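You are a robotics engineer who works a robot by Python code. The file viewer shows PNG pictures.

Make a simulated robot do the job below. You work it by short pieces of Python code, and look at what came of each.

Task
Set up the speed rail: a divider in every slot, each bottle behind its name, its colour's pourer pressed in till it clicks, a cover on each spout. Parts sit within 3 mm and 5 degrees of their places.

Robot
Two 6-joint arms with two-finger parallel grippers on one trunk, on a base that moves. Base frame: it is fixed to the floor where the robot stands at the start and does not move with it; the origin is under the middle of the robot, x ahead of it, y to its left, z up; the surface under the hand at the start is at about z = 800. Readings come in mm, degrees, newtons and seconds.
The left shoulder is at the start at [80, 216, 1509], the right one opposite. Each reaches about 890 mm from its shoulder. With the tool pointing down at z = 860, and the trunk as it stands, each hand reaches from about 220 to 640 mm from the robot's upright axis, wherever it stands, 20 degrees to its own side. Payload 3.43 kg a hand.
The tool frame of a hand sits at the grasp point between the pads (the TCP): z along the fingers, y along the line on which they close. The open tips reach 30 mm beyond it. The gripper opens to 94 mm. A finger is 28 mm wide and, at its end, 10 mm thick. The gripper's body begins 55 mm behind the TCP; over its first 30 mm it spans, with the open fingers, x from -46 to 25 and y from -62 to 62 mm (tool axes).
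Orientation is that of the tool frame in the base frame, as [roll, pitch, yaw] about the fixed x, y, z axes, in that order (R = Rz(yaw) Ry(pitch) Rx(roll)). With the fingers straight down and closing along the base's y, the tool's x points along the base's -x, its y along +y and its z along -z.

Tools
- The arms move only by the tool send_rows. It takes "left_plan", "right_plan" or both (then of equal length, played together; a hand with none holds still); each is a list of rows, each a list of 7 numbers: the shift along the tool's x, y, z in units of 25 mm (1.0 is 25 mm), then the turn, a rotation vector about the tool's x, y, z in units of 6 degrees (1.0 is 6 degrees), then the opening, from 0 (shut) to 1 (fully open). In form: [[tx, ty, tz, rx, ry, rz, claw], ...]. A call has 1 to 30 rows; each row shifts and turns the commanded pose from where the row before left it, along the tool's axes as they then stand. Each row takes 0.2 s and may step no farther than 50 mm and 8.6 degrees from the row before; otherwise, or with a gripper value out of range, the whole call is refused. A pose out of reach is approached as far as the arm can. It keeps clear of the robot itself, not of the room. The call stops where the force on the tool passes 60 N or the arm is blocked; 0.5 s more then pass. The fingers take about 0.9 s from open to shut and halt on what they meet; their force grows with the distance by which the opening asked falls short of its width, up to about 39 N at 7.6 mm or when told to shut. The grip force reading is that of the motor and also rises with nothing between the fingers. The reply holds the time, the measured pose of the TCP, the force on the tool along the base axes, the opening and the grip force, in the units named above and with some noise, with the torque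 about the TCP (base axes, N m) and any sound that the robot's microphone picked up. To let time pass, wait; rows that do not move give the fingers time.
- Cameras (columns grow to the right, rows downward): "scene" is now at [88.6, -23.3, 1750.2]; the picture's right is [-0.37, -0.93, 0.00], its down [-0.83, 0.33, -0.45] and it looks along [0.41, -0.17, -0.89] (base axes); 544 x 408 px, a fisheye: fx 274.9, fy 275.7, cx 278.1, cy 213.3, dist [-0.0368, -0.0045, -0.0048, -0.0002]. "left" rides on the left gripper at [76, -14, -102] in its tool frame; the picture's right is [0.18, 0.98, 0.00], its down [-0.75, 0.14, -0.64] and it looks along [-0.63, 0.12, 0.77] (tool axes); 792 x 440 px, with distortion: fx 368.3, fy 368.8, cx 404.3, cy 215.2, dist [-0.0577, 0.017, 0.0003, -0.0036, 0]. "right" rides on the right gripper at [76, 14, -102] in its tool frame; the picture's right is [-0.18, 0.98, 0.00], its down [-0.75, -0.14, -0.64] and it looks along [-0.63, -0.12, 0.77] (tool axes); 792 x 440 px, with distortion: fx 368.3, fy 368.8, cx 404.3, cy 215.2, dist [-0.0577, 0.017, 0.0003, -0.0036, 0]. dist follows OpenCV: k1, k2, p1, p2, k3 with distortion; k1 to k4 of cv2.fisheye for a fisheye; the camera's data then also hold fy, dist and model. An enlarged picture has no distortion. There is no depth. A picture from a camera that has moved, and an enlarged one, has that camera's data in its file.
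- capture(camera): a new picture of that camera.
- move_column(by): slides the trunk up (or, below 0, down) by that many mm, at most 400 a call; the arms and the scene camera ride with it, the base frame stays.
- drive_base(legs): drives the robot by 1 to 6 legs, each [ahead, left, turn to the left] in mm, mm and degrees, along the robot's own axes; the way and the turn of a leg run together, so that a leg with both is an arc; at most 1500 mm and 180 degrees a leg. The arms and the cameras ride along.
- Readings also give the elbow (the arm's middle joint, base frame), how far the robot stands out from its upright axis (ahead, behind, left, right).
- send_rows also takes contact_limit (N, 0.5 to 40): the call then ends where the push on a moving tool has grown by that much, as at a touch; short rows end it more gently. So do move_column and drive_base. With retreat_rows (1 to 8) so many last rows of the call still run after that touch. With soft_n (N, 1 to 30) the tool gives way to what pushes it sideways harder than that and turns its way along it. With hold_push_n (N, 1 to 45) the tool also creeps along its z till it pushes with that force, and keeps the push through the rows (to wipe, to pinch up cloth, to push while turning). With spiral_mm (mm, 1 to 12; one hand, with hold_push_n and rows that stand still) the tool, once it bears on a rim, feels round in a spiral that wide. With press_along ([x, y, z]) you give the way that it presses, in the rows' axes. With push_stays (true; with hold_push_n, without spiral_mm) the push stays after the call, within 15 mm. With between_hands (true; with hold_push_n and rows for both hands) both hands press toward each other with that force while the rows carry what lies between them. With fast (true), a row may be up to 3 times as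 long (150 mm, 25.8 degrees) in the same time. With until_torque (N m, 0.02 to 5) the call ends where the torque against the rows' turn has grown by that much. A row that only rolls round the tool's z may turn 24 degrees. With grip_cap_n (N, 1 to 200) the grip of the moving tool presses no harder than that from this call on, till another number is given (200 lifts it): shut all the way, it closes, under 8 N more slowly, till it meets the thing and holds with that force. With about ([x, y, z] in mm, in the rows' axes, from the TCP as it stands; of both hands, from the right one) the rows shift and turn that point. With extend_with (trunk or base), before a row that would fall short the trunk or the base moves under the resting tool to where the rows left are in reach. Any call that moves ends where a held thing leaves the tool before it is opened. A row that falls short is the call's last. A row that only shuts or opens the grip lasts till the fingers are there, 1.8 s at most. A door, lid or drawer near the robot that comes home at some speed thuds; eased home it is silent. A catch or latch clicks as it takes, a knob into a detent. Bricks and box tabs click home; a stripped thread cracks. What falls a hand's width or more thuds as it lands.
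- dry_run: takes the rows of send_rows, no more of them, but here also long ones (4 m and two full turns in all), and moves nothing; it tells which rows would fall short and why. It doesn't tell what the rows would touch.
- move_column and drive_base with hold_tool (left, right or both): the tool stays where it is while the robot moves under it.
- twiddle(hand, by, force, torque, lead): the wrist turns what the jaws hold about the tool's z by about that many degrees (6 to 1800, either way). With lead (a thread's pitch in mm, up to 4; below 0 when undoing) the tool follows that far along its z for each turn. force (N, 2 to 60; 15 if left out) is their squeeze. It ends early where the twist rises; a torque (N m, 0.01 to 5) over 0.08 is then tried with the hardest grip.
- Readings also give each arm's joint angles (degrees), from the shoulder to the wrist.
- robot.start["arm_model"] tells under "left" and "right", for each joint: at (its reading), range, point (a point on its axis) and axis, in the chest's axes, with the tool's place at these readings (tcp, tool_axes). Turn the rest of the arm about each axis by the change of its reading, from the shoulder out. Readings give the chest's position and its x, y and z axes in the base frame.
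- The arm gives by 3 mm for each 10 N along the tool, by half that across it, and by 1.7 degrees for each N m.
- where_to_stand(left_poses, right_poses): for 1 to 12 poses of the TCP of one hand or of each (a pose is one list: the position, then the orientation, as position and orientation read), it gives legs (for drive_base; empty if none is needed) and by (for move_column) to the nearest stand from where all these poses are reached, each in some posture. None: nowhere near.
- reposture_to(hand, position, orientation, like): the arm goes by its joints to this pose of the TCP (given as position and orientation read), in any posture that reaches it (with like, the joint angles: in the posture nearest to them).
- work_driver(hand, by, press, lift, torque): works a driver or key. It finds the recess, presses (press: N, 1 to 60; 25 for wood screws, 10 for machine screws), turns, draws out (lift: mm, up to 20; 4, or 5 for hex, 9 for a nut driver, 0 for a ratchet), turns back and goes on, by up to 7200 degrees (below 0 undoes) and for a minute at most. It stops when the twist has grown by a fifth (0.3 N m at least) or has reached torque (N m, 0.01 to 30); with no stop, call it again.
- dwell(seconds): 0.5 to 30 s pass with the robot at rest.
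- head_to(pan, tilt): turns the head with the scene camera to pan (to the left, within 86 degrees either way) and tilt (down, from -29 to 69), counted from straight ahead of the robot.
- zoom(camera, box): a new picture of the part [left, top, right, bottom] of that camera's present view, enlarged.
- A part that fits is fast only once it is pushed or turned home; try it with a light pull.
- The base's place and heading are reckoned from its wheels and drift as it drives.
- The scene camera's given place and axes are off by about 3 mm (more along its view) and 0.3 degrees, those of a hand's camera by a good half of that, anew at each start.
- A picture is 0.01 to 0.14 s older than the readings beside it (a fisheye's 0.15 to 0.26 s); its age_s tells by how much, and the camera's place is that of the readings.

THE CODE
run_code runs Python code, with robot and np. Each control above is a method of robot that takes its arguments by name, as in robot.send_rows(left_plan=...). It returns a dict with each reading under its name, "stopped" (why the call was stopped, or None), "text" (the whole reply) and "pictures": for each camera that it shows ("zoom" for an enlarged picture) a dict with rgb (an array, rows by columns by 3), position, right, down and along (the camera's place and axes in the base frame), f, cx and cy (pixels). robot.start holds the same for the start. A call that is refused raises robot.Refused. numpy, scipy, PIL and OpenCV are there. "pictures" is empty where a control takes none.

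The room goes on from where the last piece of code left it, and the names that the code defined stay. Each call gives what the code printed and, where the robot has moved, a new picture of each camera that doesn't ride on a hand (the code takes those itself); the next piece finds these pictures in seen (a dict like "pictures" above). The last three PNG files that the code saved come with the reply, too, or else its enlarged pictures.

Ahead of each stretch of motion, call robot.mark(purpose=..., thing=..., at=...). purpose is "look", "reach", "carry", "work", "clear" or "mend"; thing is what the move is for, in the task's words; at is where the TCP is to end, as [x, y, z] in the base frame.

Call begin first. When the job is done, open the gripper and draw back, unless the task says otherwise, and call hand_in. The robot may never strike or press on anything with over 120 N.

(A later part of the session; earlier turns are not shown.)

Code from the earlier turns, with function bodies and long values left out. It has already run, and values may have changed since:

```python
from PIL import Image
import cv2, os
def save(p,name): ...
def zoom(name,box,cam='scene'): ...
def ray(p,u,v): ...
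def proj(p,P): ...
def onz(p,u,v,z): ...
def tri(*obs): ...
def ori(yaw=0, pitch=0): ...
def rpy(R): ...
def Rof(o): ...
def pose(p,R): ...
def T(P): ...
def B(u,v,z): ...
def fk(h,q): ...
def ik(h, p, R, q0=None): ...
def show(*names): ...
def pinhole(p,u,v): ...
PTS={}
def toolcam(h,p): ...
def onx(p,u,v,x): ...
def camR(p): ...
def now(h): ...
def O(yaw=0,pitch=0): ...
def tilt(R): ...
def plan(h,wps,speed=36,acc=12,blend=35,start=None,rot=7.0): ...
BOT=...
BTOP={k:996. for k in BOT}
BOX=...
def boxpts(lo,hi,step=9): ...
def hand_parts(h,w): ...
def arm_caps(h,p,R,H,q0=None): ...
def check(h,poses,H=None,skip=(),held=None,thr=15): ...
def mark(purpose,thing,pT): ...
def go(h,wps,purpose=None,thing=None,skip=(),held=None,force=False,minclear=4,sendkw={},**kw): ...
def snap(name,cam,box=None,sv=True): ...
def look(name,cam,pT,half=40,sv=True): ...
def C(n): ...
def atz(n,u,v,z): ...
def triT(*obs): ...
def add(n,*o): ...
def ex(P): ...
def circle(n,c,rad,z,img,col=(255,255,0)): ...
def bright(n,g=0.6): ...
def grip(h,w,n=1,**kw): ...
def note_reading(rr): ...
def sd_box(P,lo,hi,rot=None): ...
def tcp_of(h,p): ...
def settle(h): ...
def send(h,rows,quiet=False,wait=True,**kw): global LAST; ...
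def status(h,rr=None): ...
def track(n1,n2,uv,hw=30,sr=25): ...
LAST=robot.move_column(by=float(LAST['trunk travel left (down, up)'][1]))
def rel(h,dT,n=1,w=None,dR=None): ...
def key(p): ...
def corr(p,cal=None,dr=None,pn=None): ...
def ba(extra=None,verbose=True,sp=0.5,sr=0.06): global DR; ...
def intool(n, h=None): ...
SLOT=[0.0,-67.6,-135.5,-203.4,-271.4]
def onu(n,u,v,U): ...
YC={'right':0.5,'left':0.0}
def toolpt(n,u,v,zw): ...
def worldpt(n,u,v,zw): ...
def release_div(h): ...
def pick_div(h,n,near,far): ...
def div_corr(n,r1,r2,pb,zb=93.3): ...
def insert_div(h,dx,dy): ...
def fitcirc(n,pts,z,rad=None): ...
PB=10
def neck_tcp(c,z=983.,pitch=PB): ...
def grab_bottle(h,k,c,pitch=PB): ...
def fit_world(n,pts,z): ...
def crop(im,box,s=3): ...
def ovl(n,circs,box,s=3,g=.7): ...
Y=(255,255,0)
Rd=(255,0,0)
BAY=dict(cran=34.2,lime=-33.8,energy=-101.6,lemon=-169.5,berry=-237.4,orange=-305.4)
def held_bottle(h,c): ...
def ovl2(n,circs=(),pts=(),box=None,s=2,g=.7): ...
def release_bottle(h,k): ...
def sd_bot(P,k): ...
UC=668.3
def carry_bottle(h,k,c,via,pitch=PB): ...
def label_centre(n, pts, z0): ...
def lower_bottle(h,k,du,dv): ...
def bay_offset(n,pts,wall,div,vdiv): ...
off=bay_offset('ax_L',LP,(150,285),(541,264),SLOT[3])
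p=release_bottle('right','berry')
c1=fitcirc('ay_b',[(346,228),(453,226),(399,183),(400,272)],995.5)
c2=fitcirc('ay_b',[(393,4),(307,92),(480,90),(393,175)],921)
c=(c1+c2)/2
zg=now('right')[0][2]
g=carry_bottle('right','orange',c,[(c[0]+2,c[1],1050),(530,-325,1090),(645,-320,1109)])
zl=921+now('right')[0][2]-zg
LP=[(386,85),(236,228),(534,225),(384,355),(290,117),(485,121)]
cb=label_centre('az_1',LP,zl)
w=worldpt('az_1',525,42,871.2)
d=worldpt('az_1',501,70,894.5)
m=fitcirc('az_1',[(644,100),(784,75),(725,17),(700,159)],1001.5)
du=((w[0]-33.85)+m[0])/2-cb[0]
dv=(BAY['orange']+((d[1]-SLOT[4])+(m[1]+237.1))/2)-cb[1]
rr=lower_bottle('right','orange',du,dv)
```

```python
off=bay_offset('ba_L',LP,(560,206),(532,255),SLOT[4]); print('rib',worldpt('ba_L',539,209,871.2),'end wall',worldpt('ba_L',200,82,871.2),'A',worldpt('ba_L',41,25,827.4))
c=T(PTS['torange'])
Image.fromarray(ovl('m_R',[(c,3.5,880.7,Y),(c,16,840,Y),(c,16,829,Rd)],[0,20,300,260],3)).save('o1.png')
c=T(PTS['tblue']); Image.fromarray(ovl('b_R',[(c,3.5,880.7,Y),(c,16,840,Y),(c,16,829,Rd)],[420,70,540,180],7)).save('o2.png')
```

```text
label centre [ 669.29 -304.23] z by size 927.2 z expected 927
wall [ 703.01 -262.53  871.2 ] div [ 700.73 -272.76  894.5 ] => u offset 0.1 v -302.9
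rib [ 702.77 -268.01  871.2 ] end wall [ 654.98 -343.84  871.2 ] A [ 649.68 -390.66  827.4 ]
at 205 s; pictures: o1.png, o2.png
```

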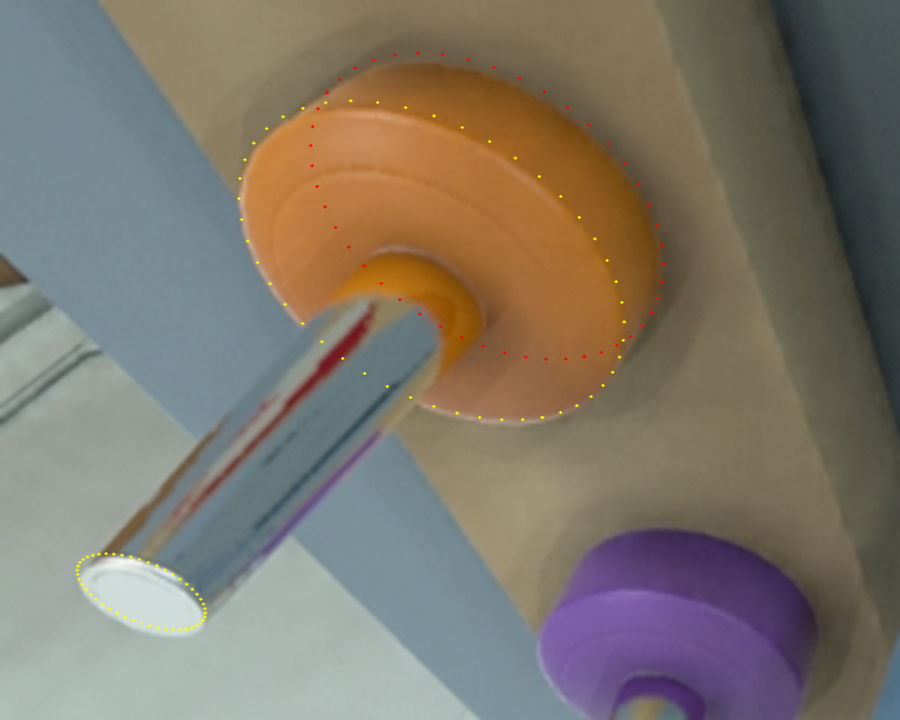

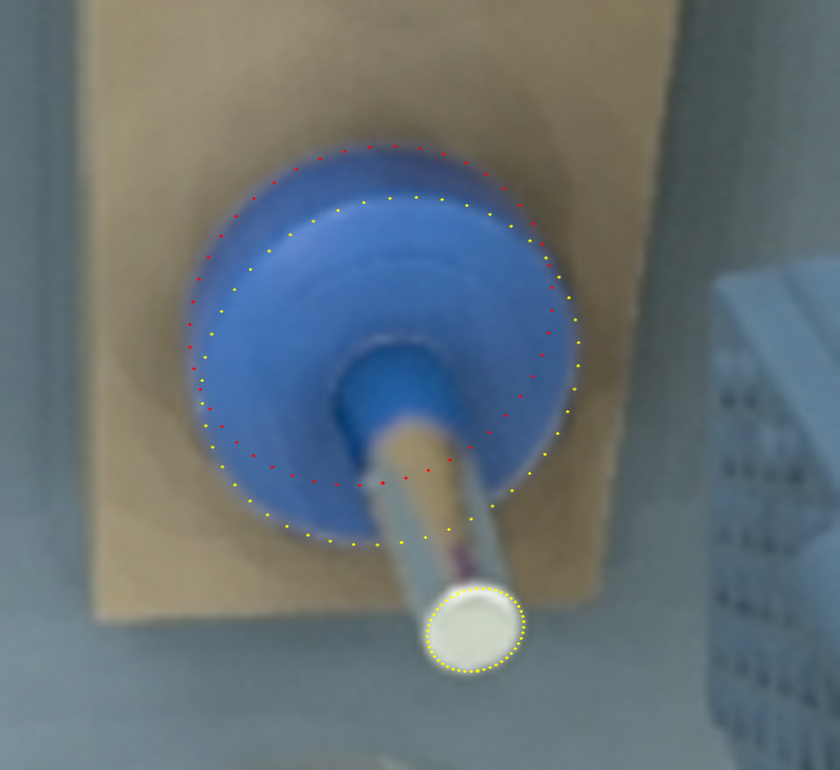

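```python
mark('carry','orange bottle',(666,-306,1005))
rr=send('right',rel('right',(0,-0.8,2))+rel('right',(0,-1.3,0))+rel('right',(0,0,-5),2),contact_limit=4)
snap('ba_M','right',[248,0,558,172])
POUR={k:T(PTS['t'+k])[:2] for k in ('blue','purple','orange','red','yellow','green')}; print(POUR)
```

```text
right t 207.0 stop stopped in row 4 (right hand): the force on the tool changed by as much as was asked; the commanded pose now lies on the row's line, as far along as the tool got | tcp(T) [ 666.1 -306.2 1005.3] (reply [ 665.7 -307.4 1004.9] ) rot [  0.14 -10.22   0.02] | F(T) [ 0.1  0.1 -2.2] M [-0.01 -0.05  0.  ] w 28.2 g 38.8 q [ -3.  14.   0.  90.  -0. -94.   3.] H 1508.4
    ["stopped in row 4 (right hand): the force on the tool changed by as much as was asked; the commanded pose now lies on the row's line, as far along as the tool got"]
{'blue': array([ 648.46, -462.21]), 'purple': array([ 593.08, -454.71]), 'orange': array([ 537.14, -447.32]), 'red': array([ 482.21, -439.83]), 'yellow': array([ 426.84, -432.24]), 'green': array([ 371.73, -424.92])}
at 207 s; pictures: scene, ba_M.png
```

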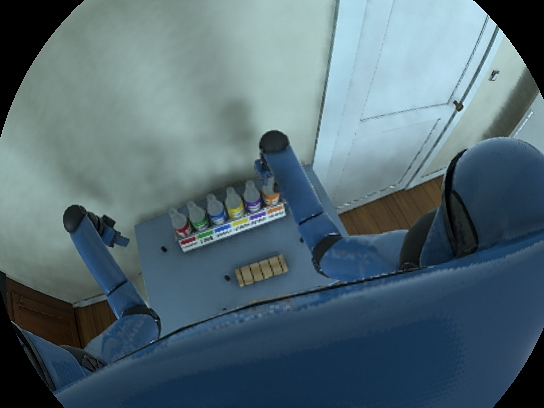

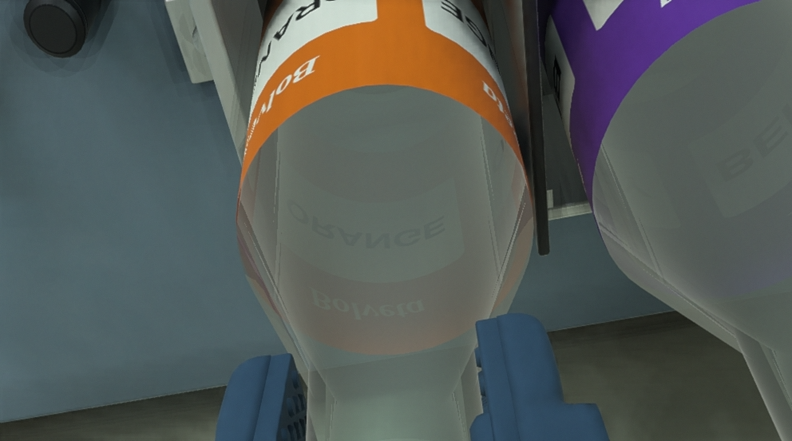

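```python
off=bay_offset('ba_M',LP,(570,205),(544,254),SLOT[4]); print('rib',worldpt('ba_M',551,208,871.2))
p=release_bottle('right','orange'); c=POUR['orange']
BOX['prack'][1][2]=829; BOX['spouts']=([-143,-4,800],[143,4,881],((510.1,-443.6),-7.67))
rr=go('right',[((p[0]-2,p[1],1062),),((590,-410,1035),O(0,4)),((c[0],c[1],965),O(0,0)),((c[0],c[1],892),O(0,0),48)],'reach','orange pourer',skip=(('finger','orange'),),blend=35)
look('bb_p','right',(*c,850),40); look('bb_s','scene',(668,-135,950),230)
```

```text
label centre [ 669.46 -306.3 ] z by size 927.7 z expected 927
wall [ 703.6  -261.69  871.2 ] div [ 701.43 -271.7   894.5 ] => u offset -0.3 v -306.0
rib [ 703.46 -266.66  871.2 ]
 rows 13 close: {} | ik err 0.0 q6 min -107.2 q4 85.0 103.0 q7 -18.0 3.0
right t 211.1 stop None | tcp(T) [ 536.4 -446.7  894.9] (reply [ 535.1 -447.3  893.2] ) rot [0.07 0.25 0.11] | F(T) [ 0.3 -0.2 -0.1] M [-0.01  0.01  0.  ] w 47.8 g 0.1 q [ 18.   3.   0.  85.   0. -88. -18.] H 1509.1
at 211 s; pictures: scene, bb_p.png, bb_s.png
```

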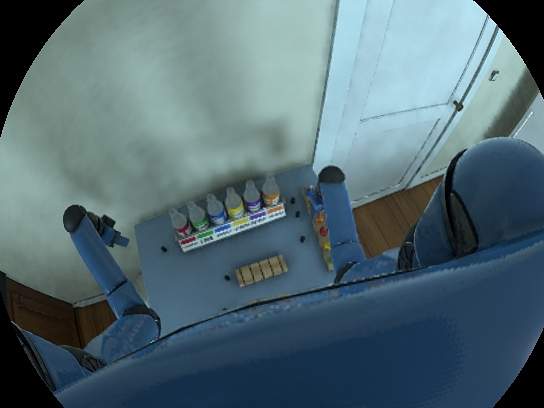

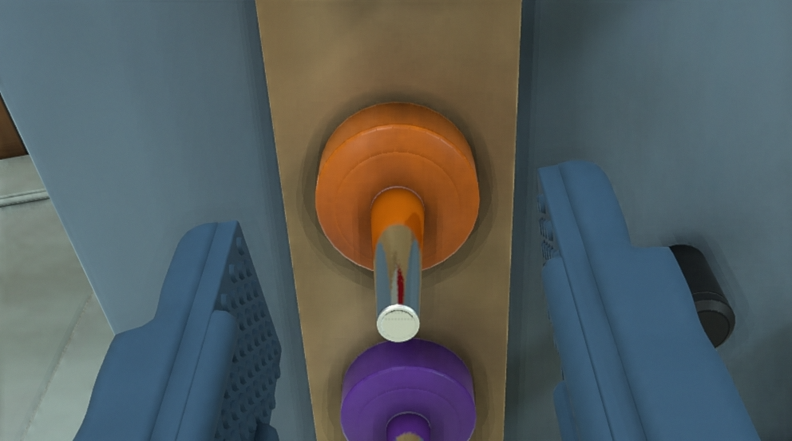

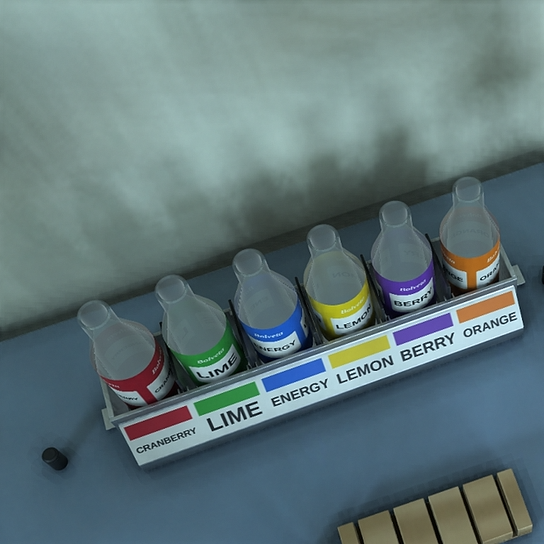

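```python
def pick_pourer(n,k,collar,tip):
    c1=fitcirc(n,collar,840); c2=worldpt(n,*tip,880.7)[:2]; print('tip',c2); c=(c1+c2)/2
    p=T(now('right')[0]); pr=T(LAST['right_position'])+[-.3,.2,.9]; zc=(p[2]+pr[2])/2
    mark('reach',k+' pourer',(c[0],c[1],861))
    rr=send('right',rel('right',(c[0]-p[0],c[1]-p[1],-14),1,w=44)+rel('right',(0,0,861-zc+14),2,w=42),contact_limit=4)
    rr=grip('right',0,grip_cap_n=200); return c
c=pick_pourer('bb_p','orange',[(316,197),(480,197),(397,124),(345,252),(452,252)],(398,323))
snap('bc_p','right',[280,50,530,250])
```

```text
circle [ 537.73 -447.01] r 15.76 res 0.24
tip [ 538.26 -447.3 ]
right t 212.8 stop None | tcp(T) [ 538.3 -447.6  858.6] (reply [ 537.9 -448.2  858.2] ) rot [0.08 0.16 0.22] | F(T) [ 0.1 -1.   0.8] M [-0.05  0.01  0.03] w 42.2 g 0.2 q [ 18.   4.   0.  77.   0. -81. -18.] H 1509.1
right t 213.9 stop None | tcp(T) [ 538.  -447.2  859.1] (reply [ 537.7 -447.9  858.7] ) rot [0.08 0.2  0.21] | F(T) [-0.1 -0.2  0.2] M [ 0.02 -0.02 -0.02] w 30.5 g 38.9 q [ 18.   4.   0.  77.   0. -82. -18.] H 1509.1
at 214 s; pictures: scene, bc_p.png
```

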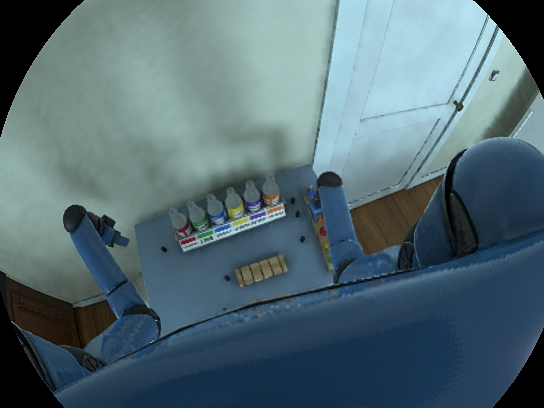

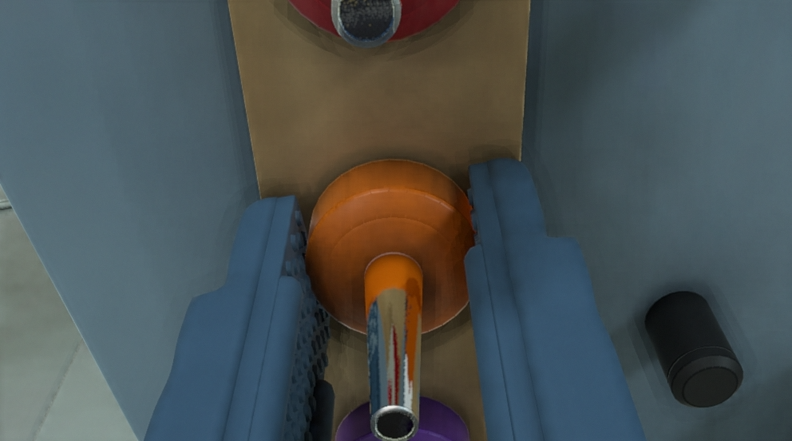

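```python
heldp=np.vstack([boxpts([-11,-11,30],[11,11,56],5),boxpts([-14,-14,19],[14,14,30],6)])
mark('carry','orange pourer',(UC,BAY['orange'],1066))
rr=send('right',rel('right',(0,0,28),2),contact_limit=8); assert rr['stopped'] is None
snap('bd_p','right',[280,50,530,250])
rr=go('right',[((540,-445,960),),((585,-385,1050),),((645,-325,1074),),((UC,BAY['orange'],1066),O(0,0))],held=heldp,skip=(('held','spouts'),('held','prack'),('finger','spouts')),blend=35)
snap('be_p','right',[320,50,480,180]); look('be_s','scene',(668,-305,1015),50)
```

```text
right t 215.4 stop None | tcp(T) [ 537.7 -448.7  888.4] (reply [ 538.3 -448.4  887.7] ) rot [0.07 0.31 0.14] | F(T) [-0.2  0.  -0.6] M [-0.01 -0.02  0.01] w 30.5 g 38.7 q [ 18.   3.   0.  83.   0. -87. -18.] H 1509.1
 rows 11 close: {('held', 'orange'): (8.0, 10)} | ik err 0.0 q6 min -115.2 q4 86.0 104.0 q7 -18.0 3.0
right t 218.2 stop None | tcp(T) [ 668.6 -303.2 1065.2] (reply [ 669.9 -304.5 1064.6] ) rot [-0.11  0.08  0.18] | F(T) [-0.9 -0.4  0. ] M [ 0.02  0.03 -0.02] w 30.5 g 39.1 q [  -4.   23.    0.   88.   -0. -111.    3.] H 1509.1
at 218 s; pictures: scene, bd_p.png, be_p.png, be_s.png
```

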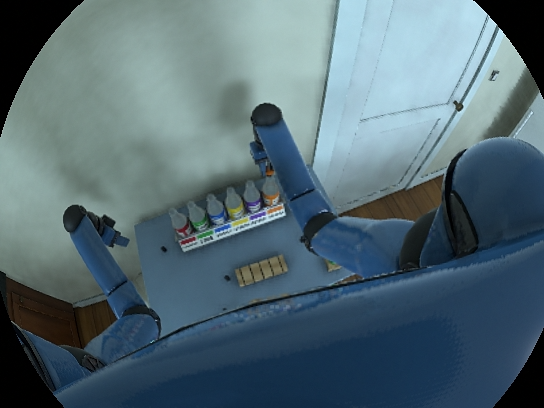

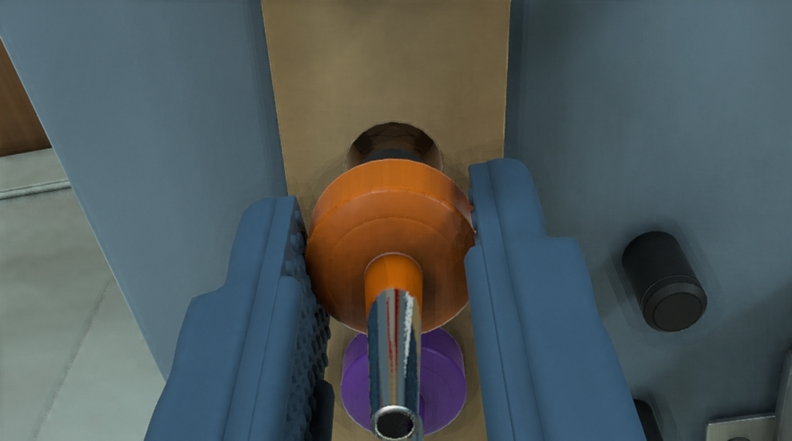

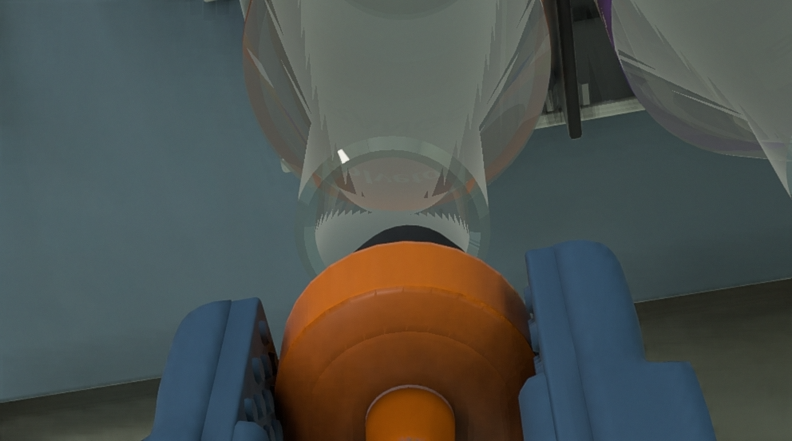

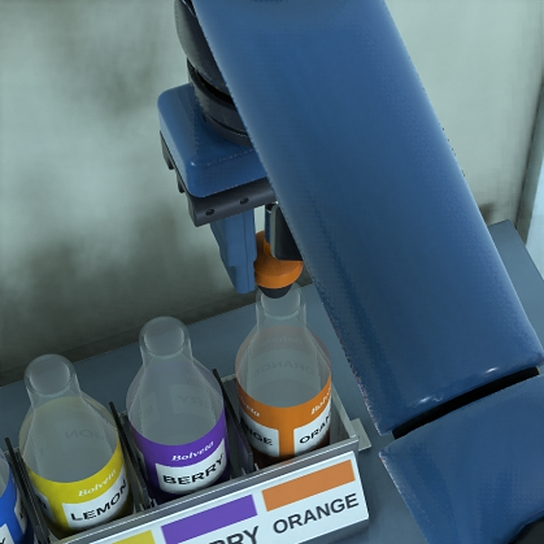

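```python
def circ_tool(n,pts,zt):
    t=intool(n); P=np.array([onz(t,*p,zt)[:2] for p in pts]); A=np.c_[2*P,np.ones(len(P))]; s=np.linalg.lstsq(A,(P**2).sum(1),rcond=None)[0]; return s[:2].round(2),np.sqrt(s[2]+s[0]**2+s[1]**2).round(2)
for zt in (17.5,19,20.5): print('collar top',zt,circ_tool('bd_p',[(305,258),(477,250),(392,190),(335,317),(450,317),(392,337)],zt))
for zt in (-23,-21.7,-20): print('tip',zt,onz(intool('bd_p'),395,422,zt))
print('collar bottom near',onz(intool('be_p'),408,241,30),'plug',[onz(intool('be_p'),408,225,z) for z in (45,50,55)])
p,R=now('right'); zm=T(p)[2]-1001.5
for dz in (-1.5,0,1.5): print('mouth',zm+dz,circ_tool('be_p',[(296,232),(492,228),(393,136),(325,163),(465,164)],zm+dz),circ_tool('be_p',[(315,236),(472,232),(394,151)],zm+dz))
im=bright('be_p',.8); t=intool('be_p')
def tcirc(im,t,c,r,z,col):
    a=np.linspace(0,2*np.pi,60); uv=proj(t,np.c_[c[0]+r*np.cos(a),c[1]+r*np.sin(a),np.full(60,z)])
    for q in uv: cv2.circle(im,(int(round(q[0]*16)),int(round(q[1]*16))),12,col,-1,cv2.LINE_AA,4)
cm,rm=circ_tool('be_p',[(296,232),(492,228),(393,136),(325,163),(465,164)],zm); tcirc(im,t,cm,14,zm,Y); tcirc(im,t,cm,11.2,zm,Rd)
Image.fromarray(cv2.resize(im[80:330,230:560],None,fx=3,fy=3,interpolation=cv2.INTER_CUBIC)).save('o1.png')
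```

```text
collar top 17.5 (array([1.73, 0.42]), np.float64(15.31))
collar top 19 (array([0.78, 0.24]), np.float64(15.5))
collar top 20.5 (array([-0.18,  0.07]), np.float64(15.69))
tip -23 [  2.88   0.97 -23.  ]
tip -21.7 [  1.64   0.75 -21.7 ]
tip -20 [  0.03   0.46 -20.  ]
collar bottom near [16.38  3.19 30.  ] plug [array([11.52,  2.33, 45.  ]), array([ 9.26,  1.92, 50.  ]), array([ 7.  ,  1.51, 55.  ])]
mouth 62.17007924759764 (array([ 2.96, -1.21]), np.float64(14.01)) (array([ 3.63, -1.24]), np.float64(11.27))
mouth 63.67007924759764 (array([ 2.27, -1.36]), np.float64(14.13)) (array([ 2.95, -1.38]), np.float64(11.37))
mouth 65.17007924759764 (array([ 1.59, -1.5 ]), np.float64(14.26)) (array([ 2.27, -1.53]), np.float64(11.48))
at 218 s; pictures: o1.png
```

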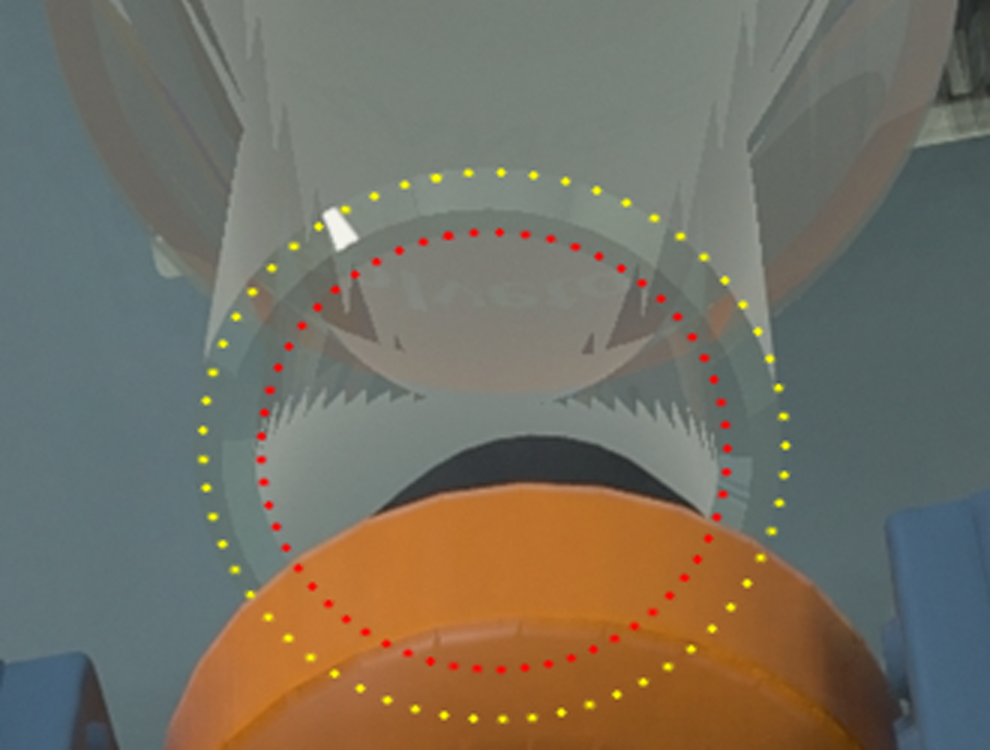

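```python
mark('carry','orange pourer',(667,-305,1034))
rr=send('right',rel('right',(-1.6,-1.7,-4))+rel('right',(0,0,-34),4),contact_limit=8)
snap('bf_p','right',[320,50,480,180]); look('bf_s','scene',(668,-305,1005),50)
```

```text
right t 220.5 stop stopped in row 5 (right hand): the force on the tool changed by as much as was asked; the commanded pose now lies on the row's line, as far along as the tool got | tcp(T) [ 668.  -305.3 1033.9] (reply [ 668.1 -305.8 1032.4] ) rot [-0.25  0.08  0.25] | F(T) [-0.9 -0.5  2.2] M [0.01 0.05 0.  ] w 30.5 g 39.3 q [  -3.   22.    0.   85.   -0. -106.    3.] H 1509.0
    ["stopped in row 5 (right hand): the force on the tool changed by as much as was asked; the commanded pose now lies on the row's line, as far along as the tool got"]
at 220 s; pictures: scene, bf_p.png, bf_s.png
```

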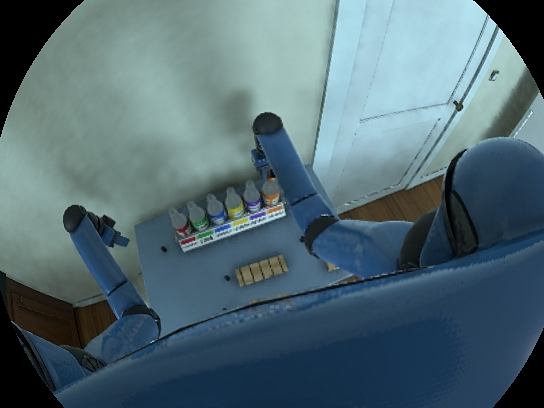

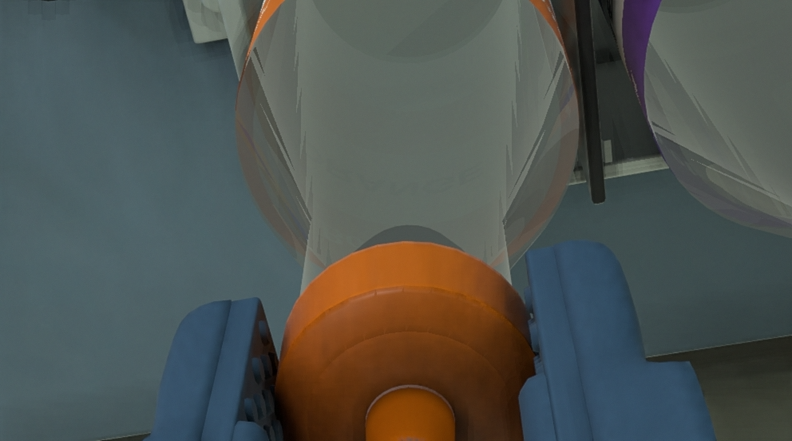

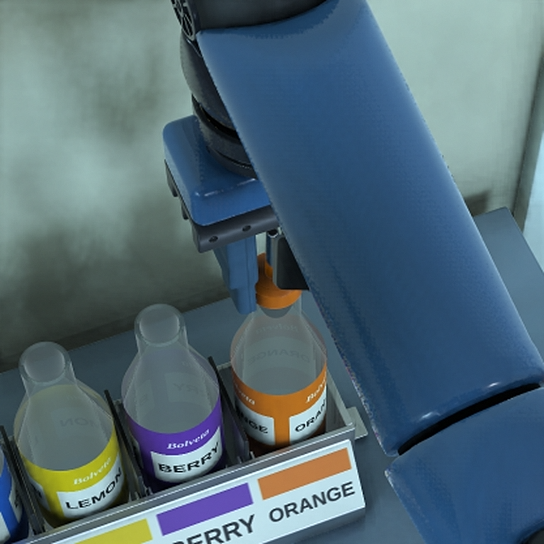

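```python
mark('work','orange pourer',(668,-305.5,1031))
rr=send('right',rel('right',(0,0,-12),4),contact_limit=30)
print(rr['text'])
snap('bg_p','right',[320,50,480,180])
```

```text
right t 221.6 stop None | tcp(T) [ 667.6 -306.5 1030.8] (reply [ 666.5 -305.7 1032.7] ) rot [-0.18 -0.13  0.19] | F(T) [ 0.9 -0.7 21.6] M [0.09 0.23 0.  ] w 30.5 g 38.9 q [  -3.   22.    0.   84.   -0. -106.    3.] H 1509.3
    ['heard: snap']
t: 221.6
left_position: [573.2, 333.8, 1044.5]
left_orientation: [179.9, 10.3, 140.1]
left_ft_force: [-0.2, -0.3, 0.4]
left_wrist_torque: [0.01, 0.03, 0.0]
left_width: 35.6
left_gripper_force: 0.0
left_joint angles: [20.5, 15.7, 0.0, 94.8, 10.0, -106.9, -67.3]
left_elbow: [281.7, 195.0, 1172.3]
right_position: [710.1, -182.8, 1032.7]
right_orientation: [-179.9, 0.2, -169.7]
right_ft_force: [1.0, -0.5, 21.6]
right_wrist_torque: [0.05, 0.24, 0.0]
right_width: 30.5
right_gripper_force: 38.9
right_joint angles: [-3.1, 21.8, 0.0, 83.8, -0.1, -105.5, 3.0]
right_elbow: [406.1, -254.5, 1185.8]
right joints allow a turn about the tool's z of: [160.0, -170.0]
trunk travel left (down, up): [-840.0, 0.0]
robot x, y, heading: [119.9, -97.0, 10.4]
stands out: [608.0, 412.0, 432.0, 375.0]
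chest position: [121.7, -96.1, 1509.3]
chest axes: [[0.9841, 0.1773, 0.0024], [-0.1773, 0.9842, -0.0009], [-0.0025, 0.0005, 1.0]]
head pan, tilt: [-21.8, 63.5]
heard: snap
at 222 s; pictures: scene, bg_p.png
```

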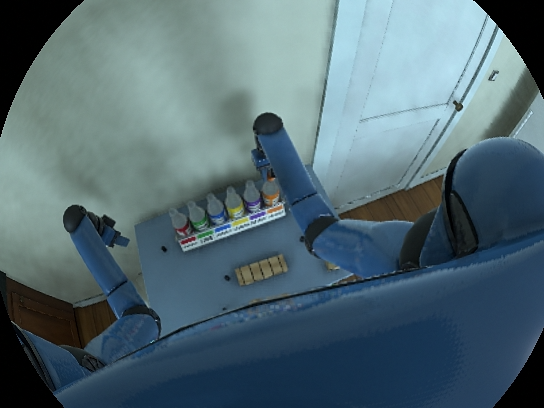

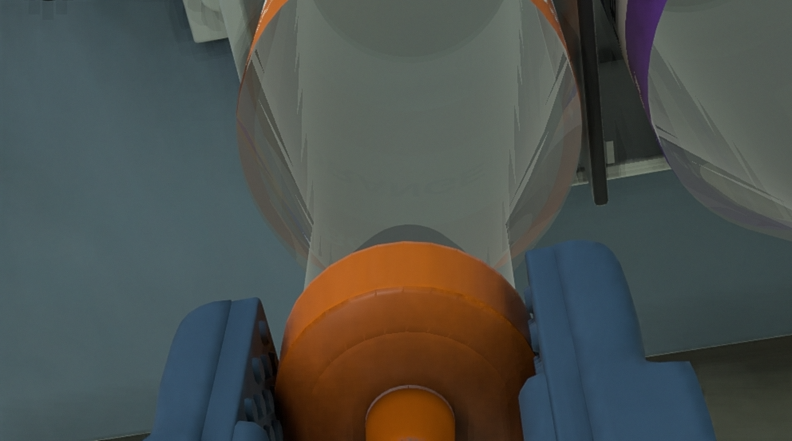

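```python
mark('work','orange pourer',(668,-305.5,1034))
rr=send('right',rel('right',(0,0,13),2)+rel('right',(0,0,0),3))
snap('bh_p','right',[320,50,480,180])
```

```text
right t 222.7 stop None | tcp(T) [ 667.2 -305.1 1031.8] (reply [ 667.4 -305.5 1031.5] ) rot [-0.28 -0.    0.14] | F(T) [ 0.6  0.5 -2.6] M [-0.02  0.02 -0.01] w 30.5 g 39.1 q [  -3.   22.    0.   85.   -0. -106.    3.] H 1507.5
at 223 s; pictures: scene, bh_p.png
```

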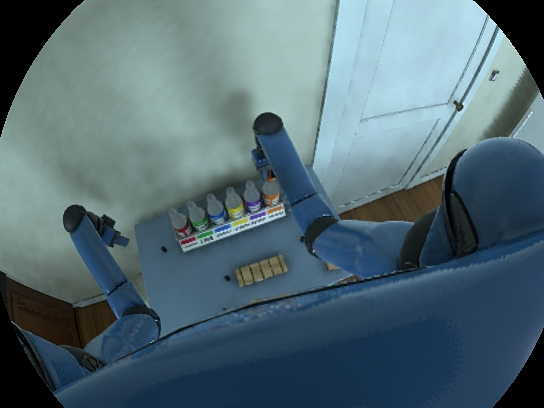

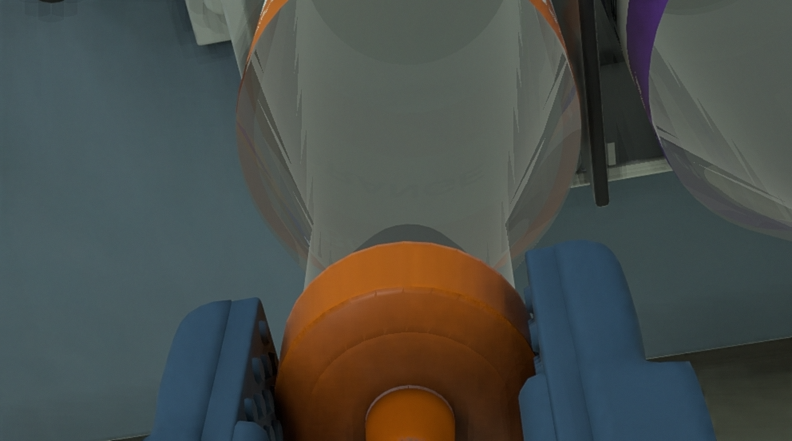

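```python
def axis_world(h,xy,zt):
    p,R=now(h); return T(p+R@np.array([xy[0],xy[1]-YC[h],zt]))
print('axis',axis_world('right',(0.6,0.35),25),'foot',axis_world('right',(0.6,0.35),225),'wall',worldpt('bh_p',640,160,871.2),'rib',worldpt('bh_p',612,164,871.2))
def release_pourer(k):
    p=T(now('right')[0]); mark('clear',k+' pourer',(p[0],p[1],1095))
    send('right',rel('right',(0,0,-1.8))+rel('right',(0,0,0),1,w=46),wait=False,quiet=True); return p
p=release_pourer('orange'); BTOP['orange']=1054
status('right'); snap('bi_p','right',[300,0,500,180])
```

```text
axis [ 666.59 -305.42 1006.83] foot [ 666.6  -306.41  806.83] wall [ 702.21 -260.57  871.2 ] rib [ 702.02 -266.69  871.2 ]
right t 223.6 stop None | tcp(T) [ 667.1 -304.8 1031.5] (reply [ 667.4 -305.2 1031.3] ) rot [-0.28 -0.    0.14] | F(T) [-0.3  0.2  1.5] M [ 0.01  0.02 -0.02] w 46.0 g 0.1 q [  -3.   22.    0.   85.   -0. -106.    3.] H 1507.6
at 224 s; pictures: scene, bi_p.png
```

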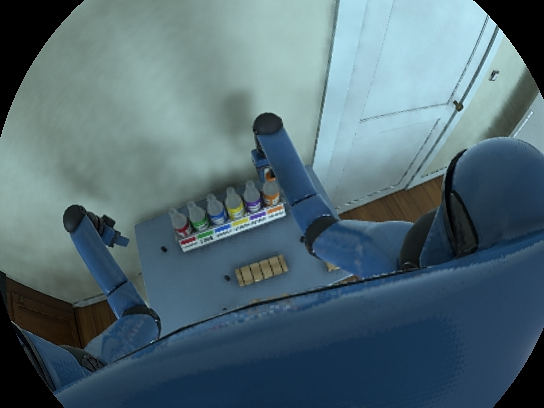

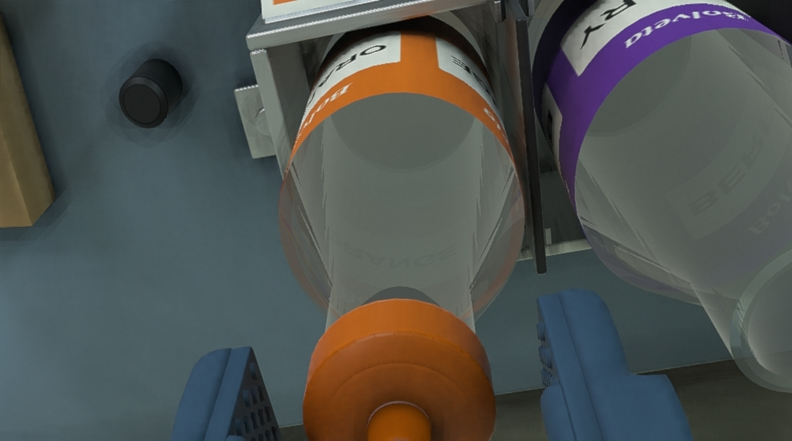

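```python
cb=label_centre('bi_p',[(403,92),(279,215),(526,205),(320,125),(485,127)],927); print('back',worldpt('bi_p',570,241,871.2),'front',worldpt('bi_p',300,42,871.2),'rib',worldpt('bi_p',549,244,871.2))
def to_pourer(k,p,skipb):
    c=POUR[k]
    return go('right',[((p[0]-3,p[1],1060),),((p[0]-70,p[1]-8,1055),),((c[0],c[1],975),O(0,0)),((c[0],c[1],892),O(0,0),48)],'reach',k+' pourer',skip=(('finger',skipb),),blend=35)
rr=to_pourer('purple',p,'orange')
look('bj_p','right',(*POUR['purple'],850),40)
```

```text
label centre [ 667.5  -305.94] z by size 927.2 z expected 927
back [ 702.4  -260.25  871.2 ] front [ 634.6  -327.93  871.2 ] rib [ 702.2  -266.67  871.2 ]
 rows 12 close: {} | ik err 0.0 q6 min -113.7 q4 73.0 102.0 q7 -17.0 3.0
right t 226.6 stop None | tcp(T) [ 593.1 -455.5  893.7] (reply [ 593.1 -454.5  892.7] ) rot [ 0.18  0.06 -0.18] | F(T) [ 0.4 -0.6  0.1] M [0. 0. 0.] w 48.2 g 0.0 q [ 17.  12.   0.  73.   0. -85. -16.] H 1507.6
at 227 s; pictures: scene, bj_p.png
```

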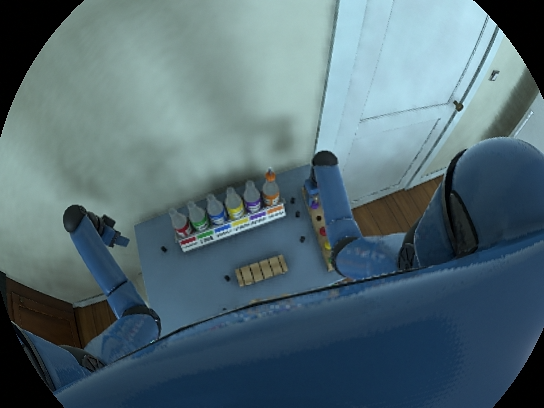

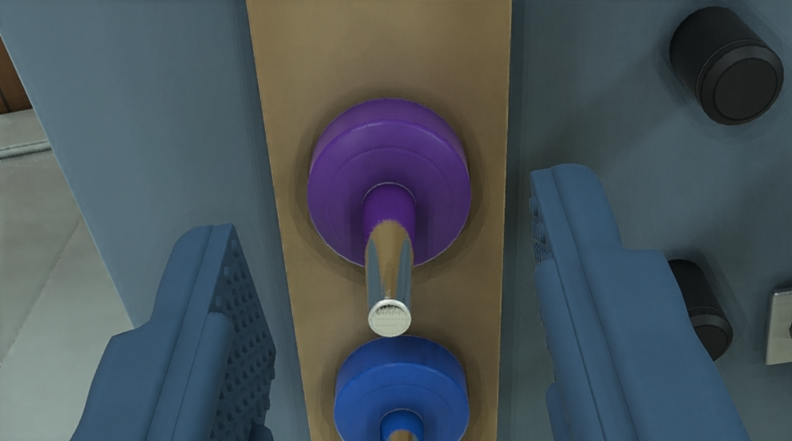

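```python
def carry_pourer(k,b,c,via):
    rr=go('right',[((c[0],c[1],955),)]+[(v,) for v in via]+[((UC,BAY[b],1062),O(0,0))],'carry',k+' pourer',held=heldp,skip=(('held','spouts'),('held','prack'),('finger','spouts'),('finger','prack'),('held','table')),blend=35,minclear=3)
    assert 28<rr['right_width']<33; return rr
c=pick_pourer('bj_p','purple',[(308,193),(471,193),(389,120),(338,249),(443,249)],(390,318))
rr=carry_pourer('purple','berry',c,[(580,-330,1040),(625,-245,1068)])
snap('bk_t','right',[280,50,530,250]); snap('bk_p','right',[320,50,480,180])
```

```text
circle [ 592.59 -455.79] r 15.66 res 0.23
tip [ 592.91 -456.01]
right t 228.5 stop None | tcp(T) [ 592.7 -454.8  860.1] (reply [ 593.1 -454.9  859.1] ) rot [-0.04  0.   -0.08] | F(T) [ 0.5 -0.2 -0.2] M [ 0.02  0.05 -0.04] w 42.0 g 0.1 q [ 17.  14.   0.  65.   0. -78. -17.] H 1507.6
right t 229.5 stop None | tcp(T) [ 592.5 -456.   861.2] (reply [ 591.6 -456.9  860.7] ) rot [-0.04 -0.03 -0.19] | F(T) [-0.2  0.5 -0.1] M [ 0.03 -0.02 -0.01] w 30.0 g 38.7 q [ 17.  14.   0.  65.   0. -78. -16.] H 1507.6
 rows 14 close: {('held', 'berry'): (4.0, 13)} | ik err 0.0 q6 min -114.7 q4 69.0 104.0 q7 -17.0 12.0
right t 232.8 stop None | tcp(T) [ 669.5 -235.8 1062.9] (reply [ 668.6 -235.5 1061. ] ) rot [ 0.21  0.05 -0.17] | F(T) [-0.1 -0.1  0.3] M [ 0.01 -0.03  0.04] w 30.0 g 38.9 q [ -11.   24.    0.   86.    0. -110.   12.] H 1507.6
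at 233 s; pictures: scene, bk_t.png, bk_p.png
```

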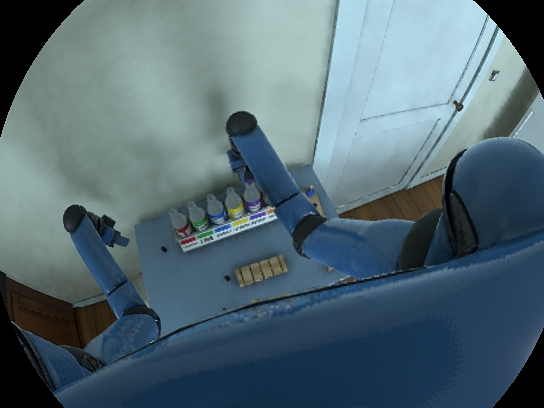

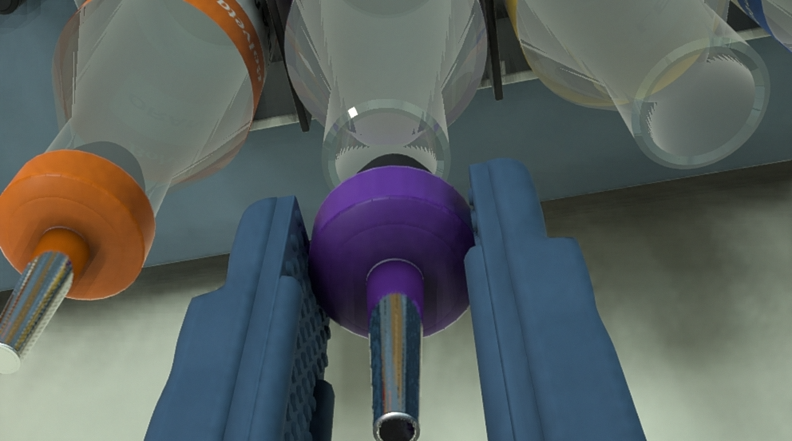

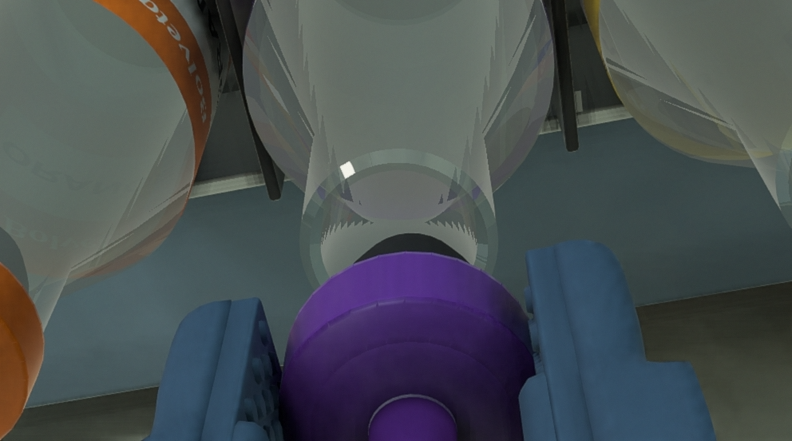

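```python
def pour_corr(nt,npic,collar,tip,mouth,zg):
    zt=zg-840; a,r=circ_tool(nt,collar,zt); b=onz(intool(nt),*tip,zg-880.7)[:2]
    p=T(now('right')[0]); pr=T(LAST['right_position'])+[-.3,.2,.9]; zm=(p[2]+pr[2])/2-1001.5
    m,rm=circ_tool(npic,mouth,zm); ax=0.75*a+0.25*b; d=m-ax; print('collar',a,r,'tip',b,'mouth',m,rm,'zm',round(zm,1),'-> tool shift',d); return d,ax
def seat_pourer(k,d,zg):
    p,R=now('right'); dT=T(R@np.array([d[0],d[1],0])); dT[2]=-2.5; p=T(p); zs=1001.5+zg-829
    mark('carry',k+' pourer',(p[0]+dT[0],p[1]+dT[1],zs+2))
    rr=send('right',rel('right',dT)+rel('right',(0,0,zs-p[2]-1),4),contact_limit=8)
    z=T(now('right')[0])[2]
    if z>zs+5: raise RuntimeError('stopped high')
    mark('work',k+' pourer',(p[0]+dT[0],p[1]+dT[1],zs))
    rr=send('right',rel('right',(0,0,-12),4),contact_limit=30)
    return rr
d,ax=pour_corr('bk_t','bk_p',[(309,263),(477,255),(395,197),(340,322),(452,321)],(397,428),[(300,246),(498,242),(398,149),(329,176),(470,177)],860.8)
assert np.abs(d).max()<4
rr=seat_pourer('purple',d,860.8)
snap('bl_p','right',[300,0,500,180])
```

```text
collar [-1.48  0.26] 15.47 tip [-1.3   0.51] mouth [ 1.41 -0.81] 14.15 zm 60.9 -> tool shift [ 2.85 -1.13]
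right t 235.0 stop stopped in row 5 (right hand): the force on the tool changed by as much as was asked; the commanded pose now lies on the row's line, as far along as the tool got | tcp(T) [ 666.2 -238.7 1032.7] (reply [ 667.2 -238.9 1034.3] ) rot [ 0.34 -0.12 -0.16] | F(T) [0.2 0.9 2.6] M [0.05 0.03 0.  ] w 30.0 g 38.7 q [ -11.   23.    0.   83.    0. -106.   11.] H 1507.5
    ["stopped in row 5 (right hand): the force on the tool changed by as much as was asked; the commanded pose now lies on the row's line, as far along as the tool got"]
right t 236.1 stop None | tcp(T) [ 667.3 -237.1 1032.5] (reply [ 666.6 -238.3 1033.2] ) rot [ 0.13 -0.42 -0.13] | F(T) [-1.   0.6 21.5] M [-0.06  0.18  0.01] w 30.0 g 39.2 q [ -11.   23.    0.   82.    0. -105.   11.] H 1508.9
    ['heard: snap']
at 236 s; pictures: scene, bl_p.png
```

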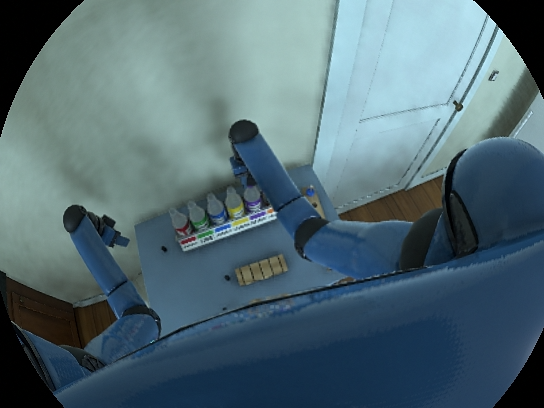

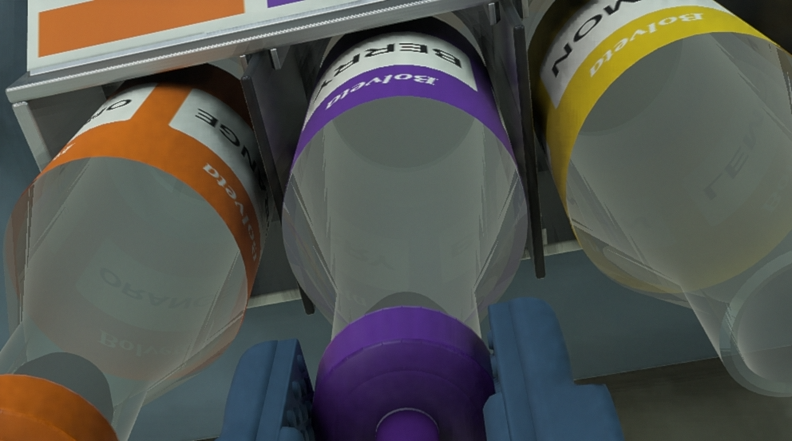

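```python
def pull_check(k):
    p=T(now('right')[0]); mark('work',k+' pourer',(p[0],p[1],p[2]+1.5))
    rr=send('right',rel('right',(0,0,13),2)+rel('right',(0,0,0),3)); f=rr['right_ft_force'][2]; print('pull',f); return f
f=pull_check('purple'); assert f<-1.6
p=release_pourer('purple'); BTOP['berry']=1054
snap('bm_q','right',[300,0,500,180])
rr=to_pourer('blue',p+[0,0,0],'berry') if False else go('right',[((p[0]-3,p[1],1060),),((p[0]-80,p[1]-8,1055),),((600,-410,1010),),((*POUR['blue'],955),O(0,0)),((*POUR['blue'],892),O(0,0),48)],'reach','blue pourer',skip=(('finger','berry'),),blend=35)
look('bm_p','right',(*POUR['blue'],850),40)
```

```text
right t 237.2 stop None | tcp(T) [ 665.8 -240.1 1033.4] (reply [ 666.5 -239.2 1033.1] ) rot [ 0.22 -0.09 -0.2 ] | F(T) [-0.4  0.1 -3.2] M [-0.   -0.02 -0.03] w 30.0 g 38.9 q [ -11.   22.    0.   83.    0. -106.   11.] H 1507.8
pull -3.2
 rows 15 close: {} | ik err 0.0 q6 min -114.3 q4 58.0 104.0 q7 -16.0 12.0
right t 241.9 stop None | tcp(T) [ 648.  -460.2  891.3] (reply [ 648.4 -462.2  891.4] ) rot [ 0.27  0.05 -0.14] | F(T) [-0.3 -0.1  0.7] M [-0.02  0.02  0.  ] w 48.2 g 0.0 q [ 16.  23.   0.  57.   0. -80. -16.] H 1507.9
at 242 s; pictures: scene, bm_q.png, bm_p.png
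```

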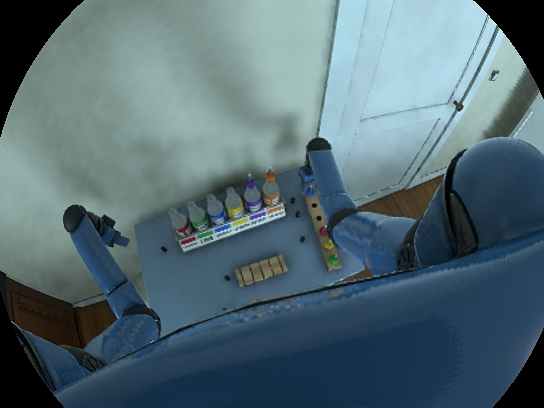

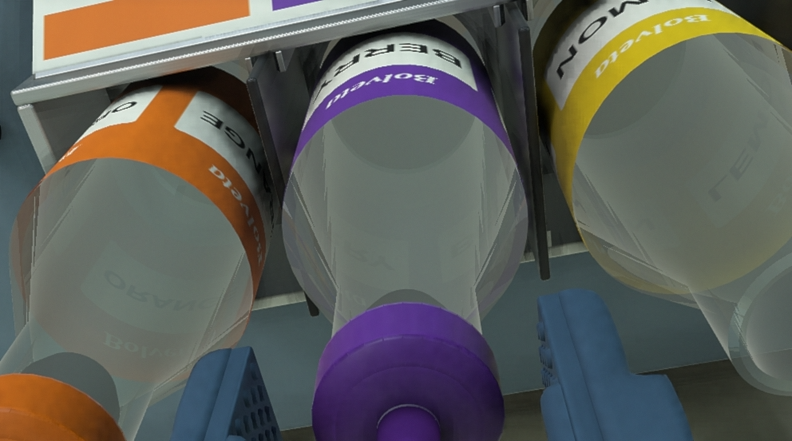

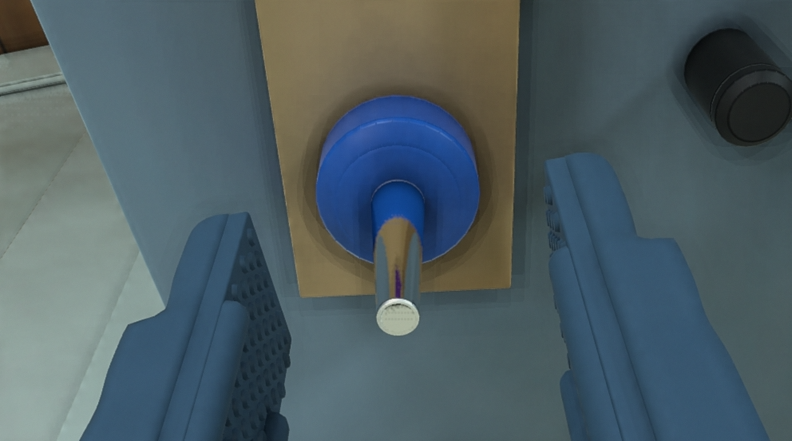

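```python
def bay_check(n,b,lab,wall,dl,dr):
    cb=label_centre(n,lab,927); w=worldpt(n,*wall,871.2); vs=[worldpt(n,*d,894.5)[1] for d in (dl,dr)]
    print(b,'offset u',round(cb[0]-(w[0]-33.85),1),'v',round(cb[1]-np.mean(vs),1),vs)
bay_check('bm_q','berry',[(406,95),(283,218),(528,208),(323,129),(488,130)],(570,243),(545,278),(314,315))
c=pick_pourer('bm_p','blue',[(316,190),(480,190),(397,118),(346,245),(451,246)],(398,317)); zg=(T(now('right')[0])[2]+T(LAST['right_position'])[2]+.9)/2
rr=carry_pourer('blue','energy',c,[(595,-400,1020),(595,-200,1058),(628,-110,1068)])
snap('bn_t','right',[280,50,530,250]); snap('bn_p','right',[320,50,480,180]); print(zg)
```

```text
label centre [ 667.7  -239.52] z by size 926.0 z expected 927
berry offset u -1.3 v -0.7 [np.float64(-204.70066159350526), np.float64(-273.03207528655804)]
circle [ 647.81 -461.72] r 15.61 res 0.31
tip [ 648.03 -461.83]
right t 243.8 stop None | tcp(T) [ 648.3 -462.3  862. ] (reply [ 649.2 -463.   861.8] ) rot [ 0.04 -0.29  0.01] | F(T) [0.2 0.5 0. ] M [-0.03  0.01  0.01] w 42.1 g 0.0 q [ 16.  25.   0.  48.   0. -73. -16.] H 1507.9
right t 244.8 stop None | tcp(T) [ 647.6 -462.   861.5] (reply [ 649.6 -462.9  861.6] ) rot [ 0.07 -0.15 -0.07] | F(T) [-0.2  0.5 -0.3] M [-0.02  0.    0.  ] w 30.3 g 38.9 q [ 16.  25.   0.  48.   0. -73. -16.] H 1507.9
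 rows 18 close: {('held', 'energy'): (4.0, 17)} | ik err 0.0 q6 min -113.9 q4 53.0 102.0 q7 -15.0 27.0
right t 248.9 stop None | tcp(T) [ 669.  -102.3 1063.7] (reply [ 668.6 -102.  1062.5] ) rot [-0.04 -0.06 -0.13] | F(T) [-0.5 -1.1 -0.3] M [-0.02 -0.01  0.01] w 30.3 g 39.1 q [ -26.   31.    0.   74.    0. -106.   26.] H 1507.9
862.0157079188645
at 249 s; pictures: scene, bn_t.png, bn_p.png
```

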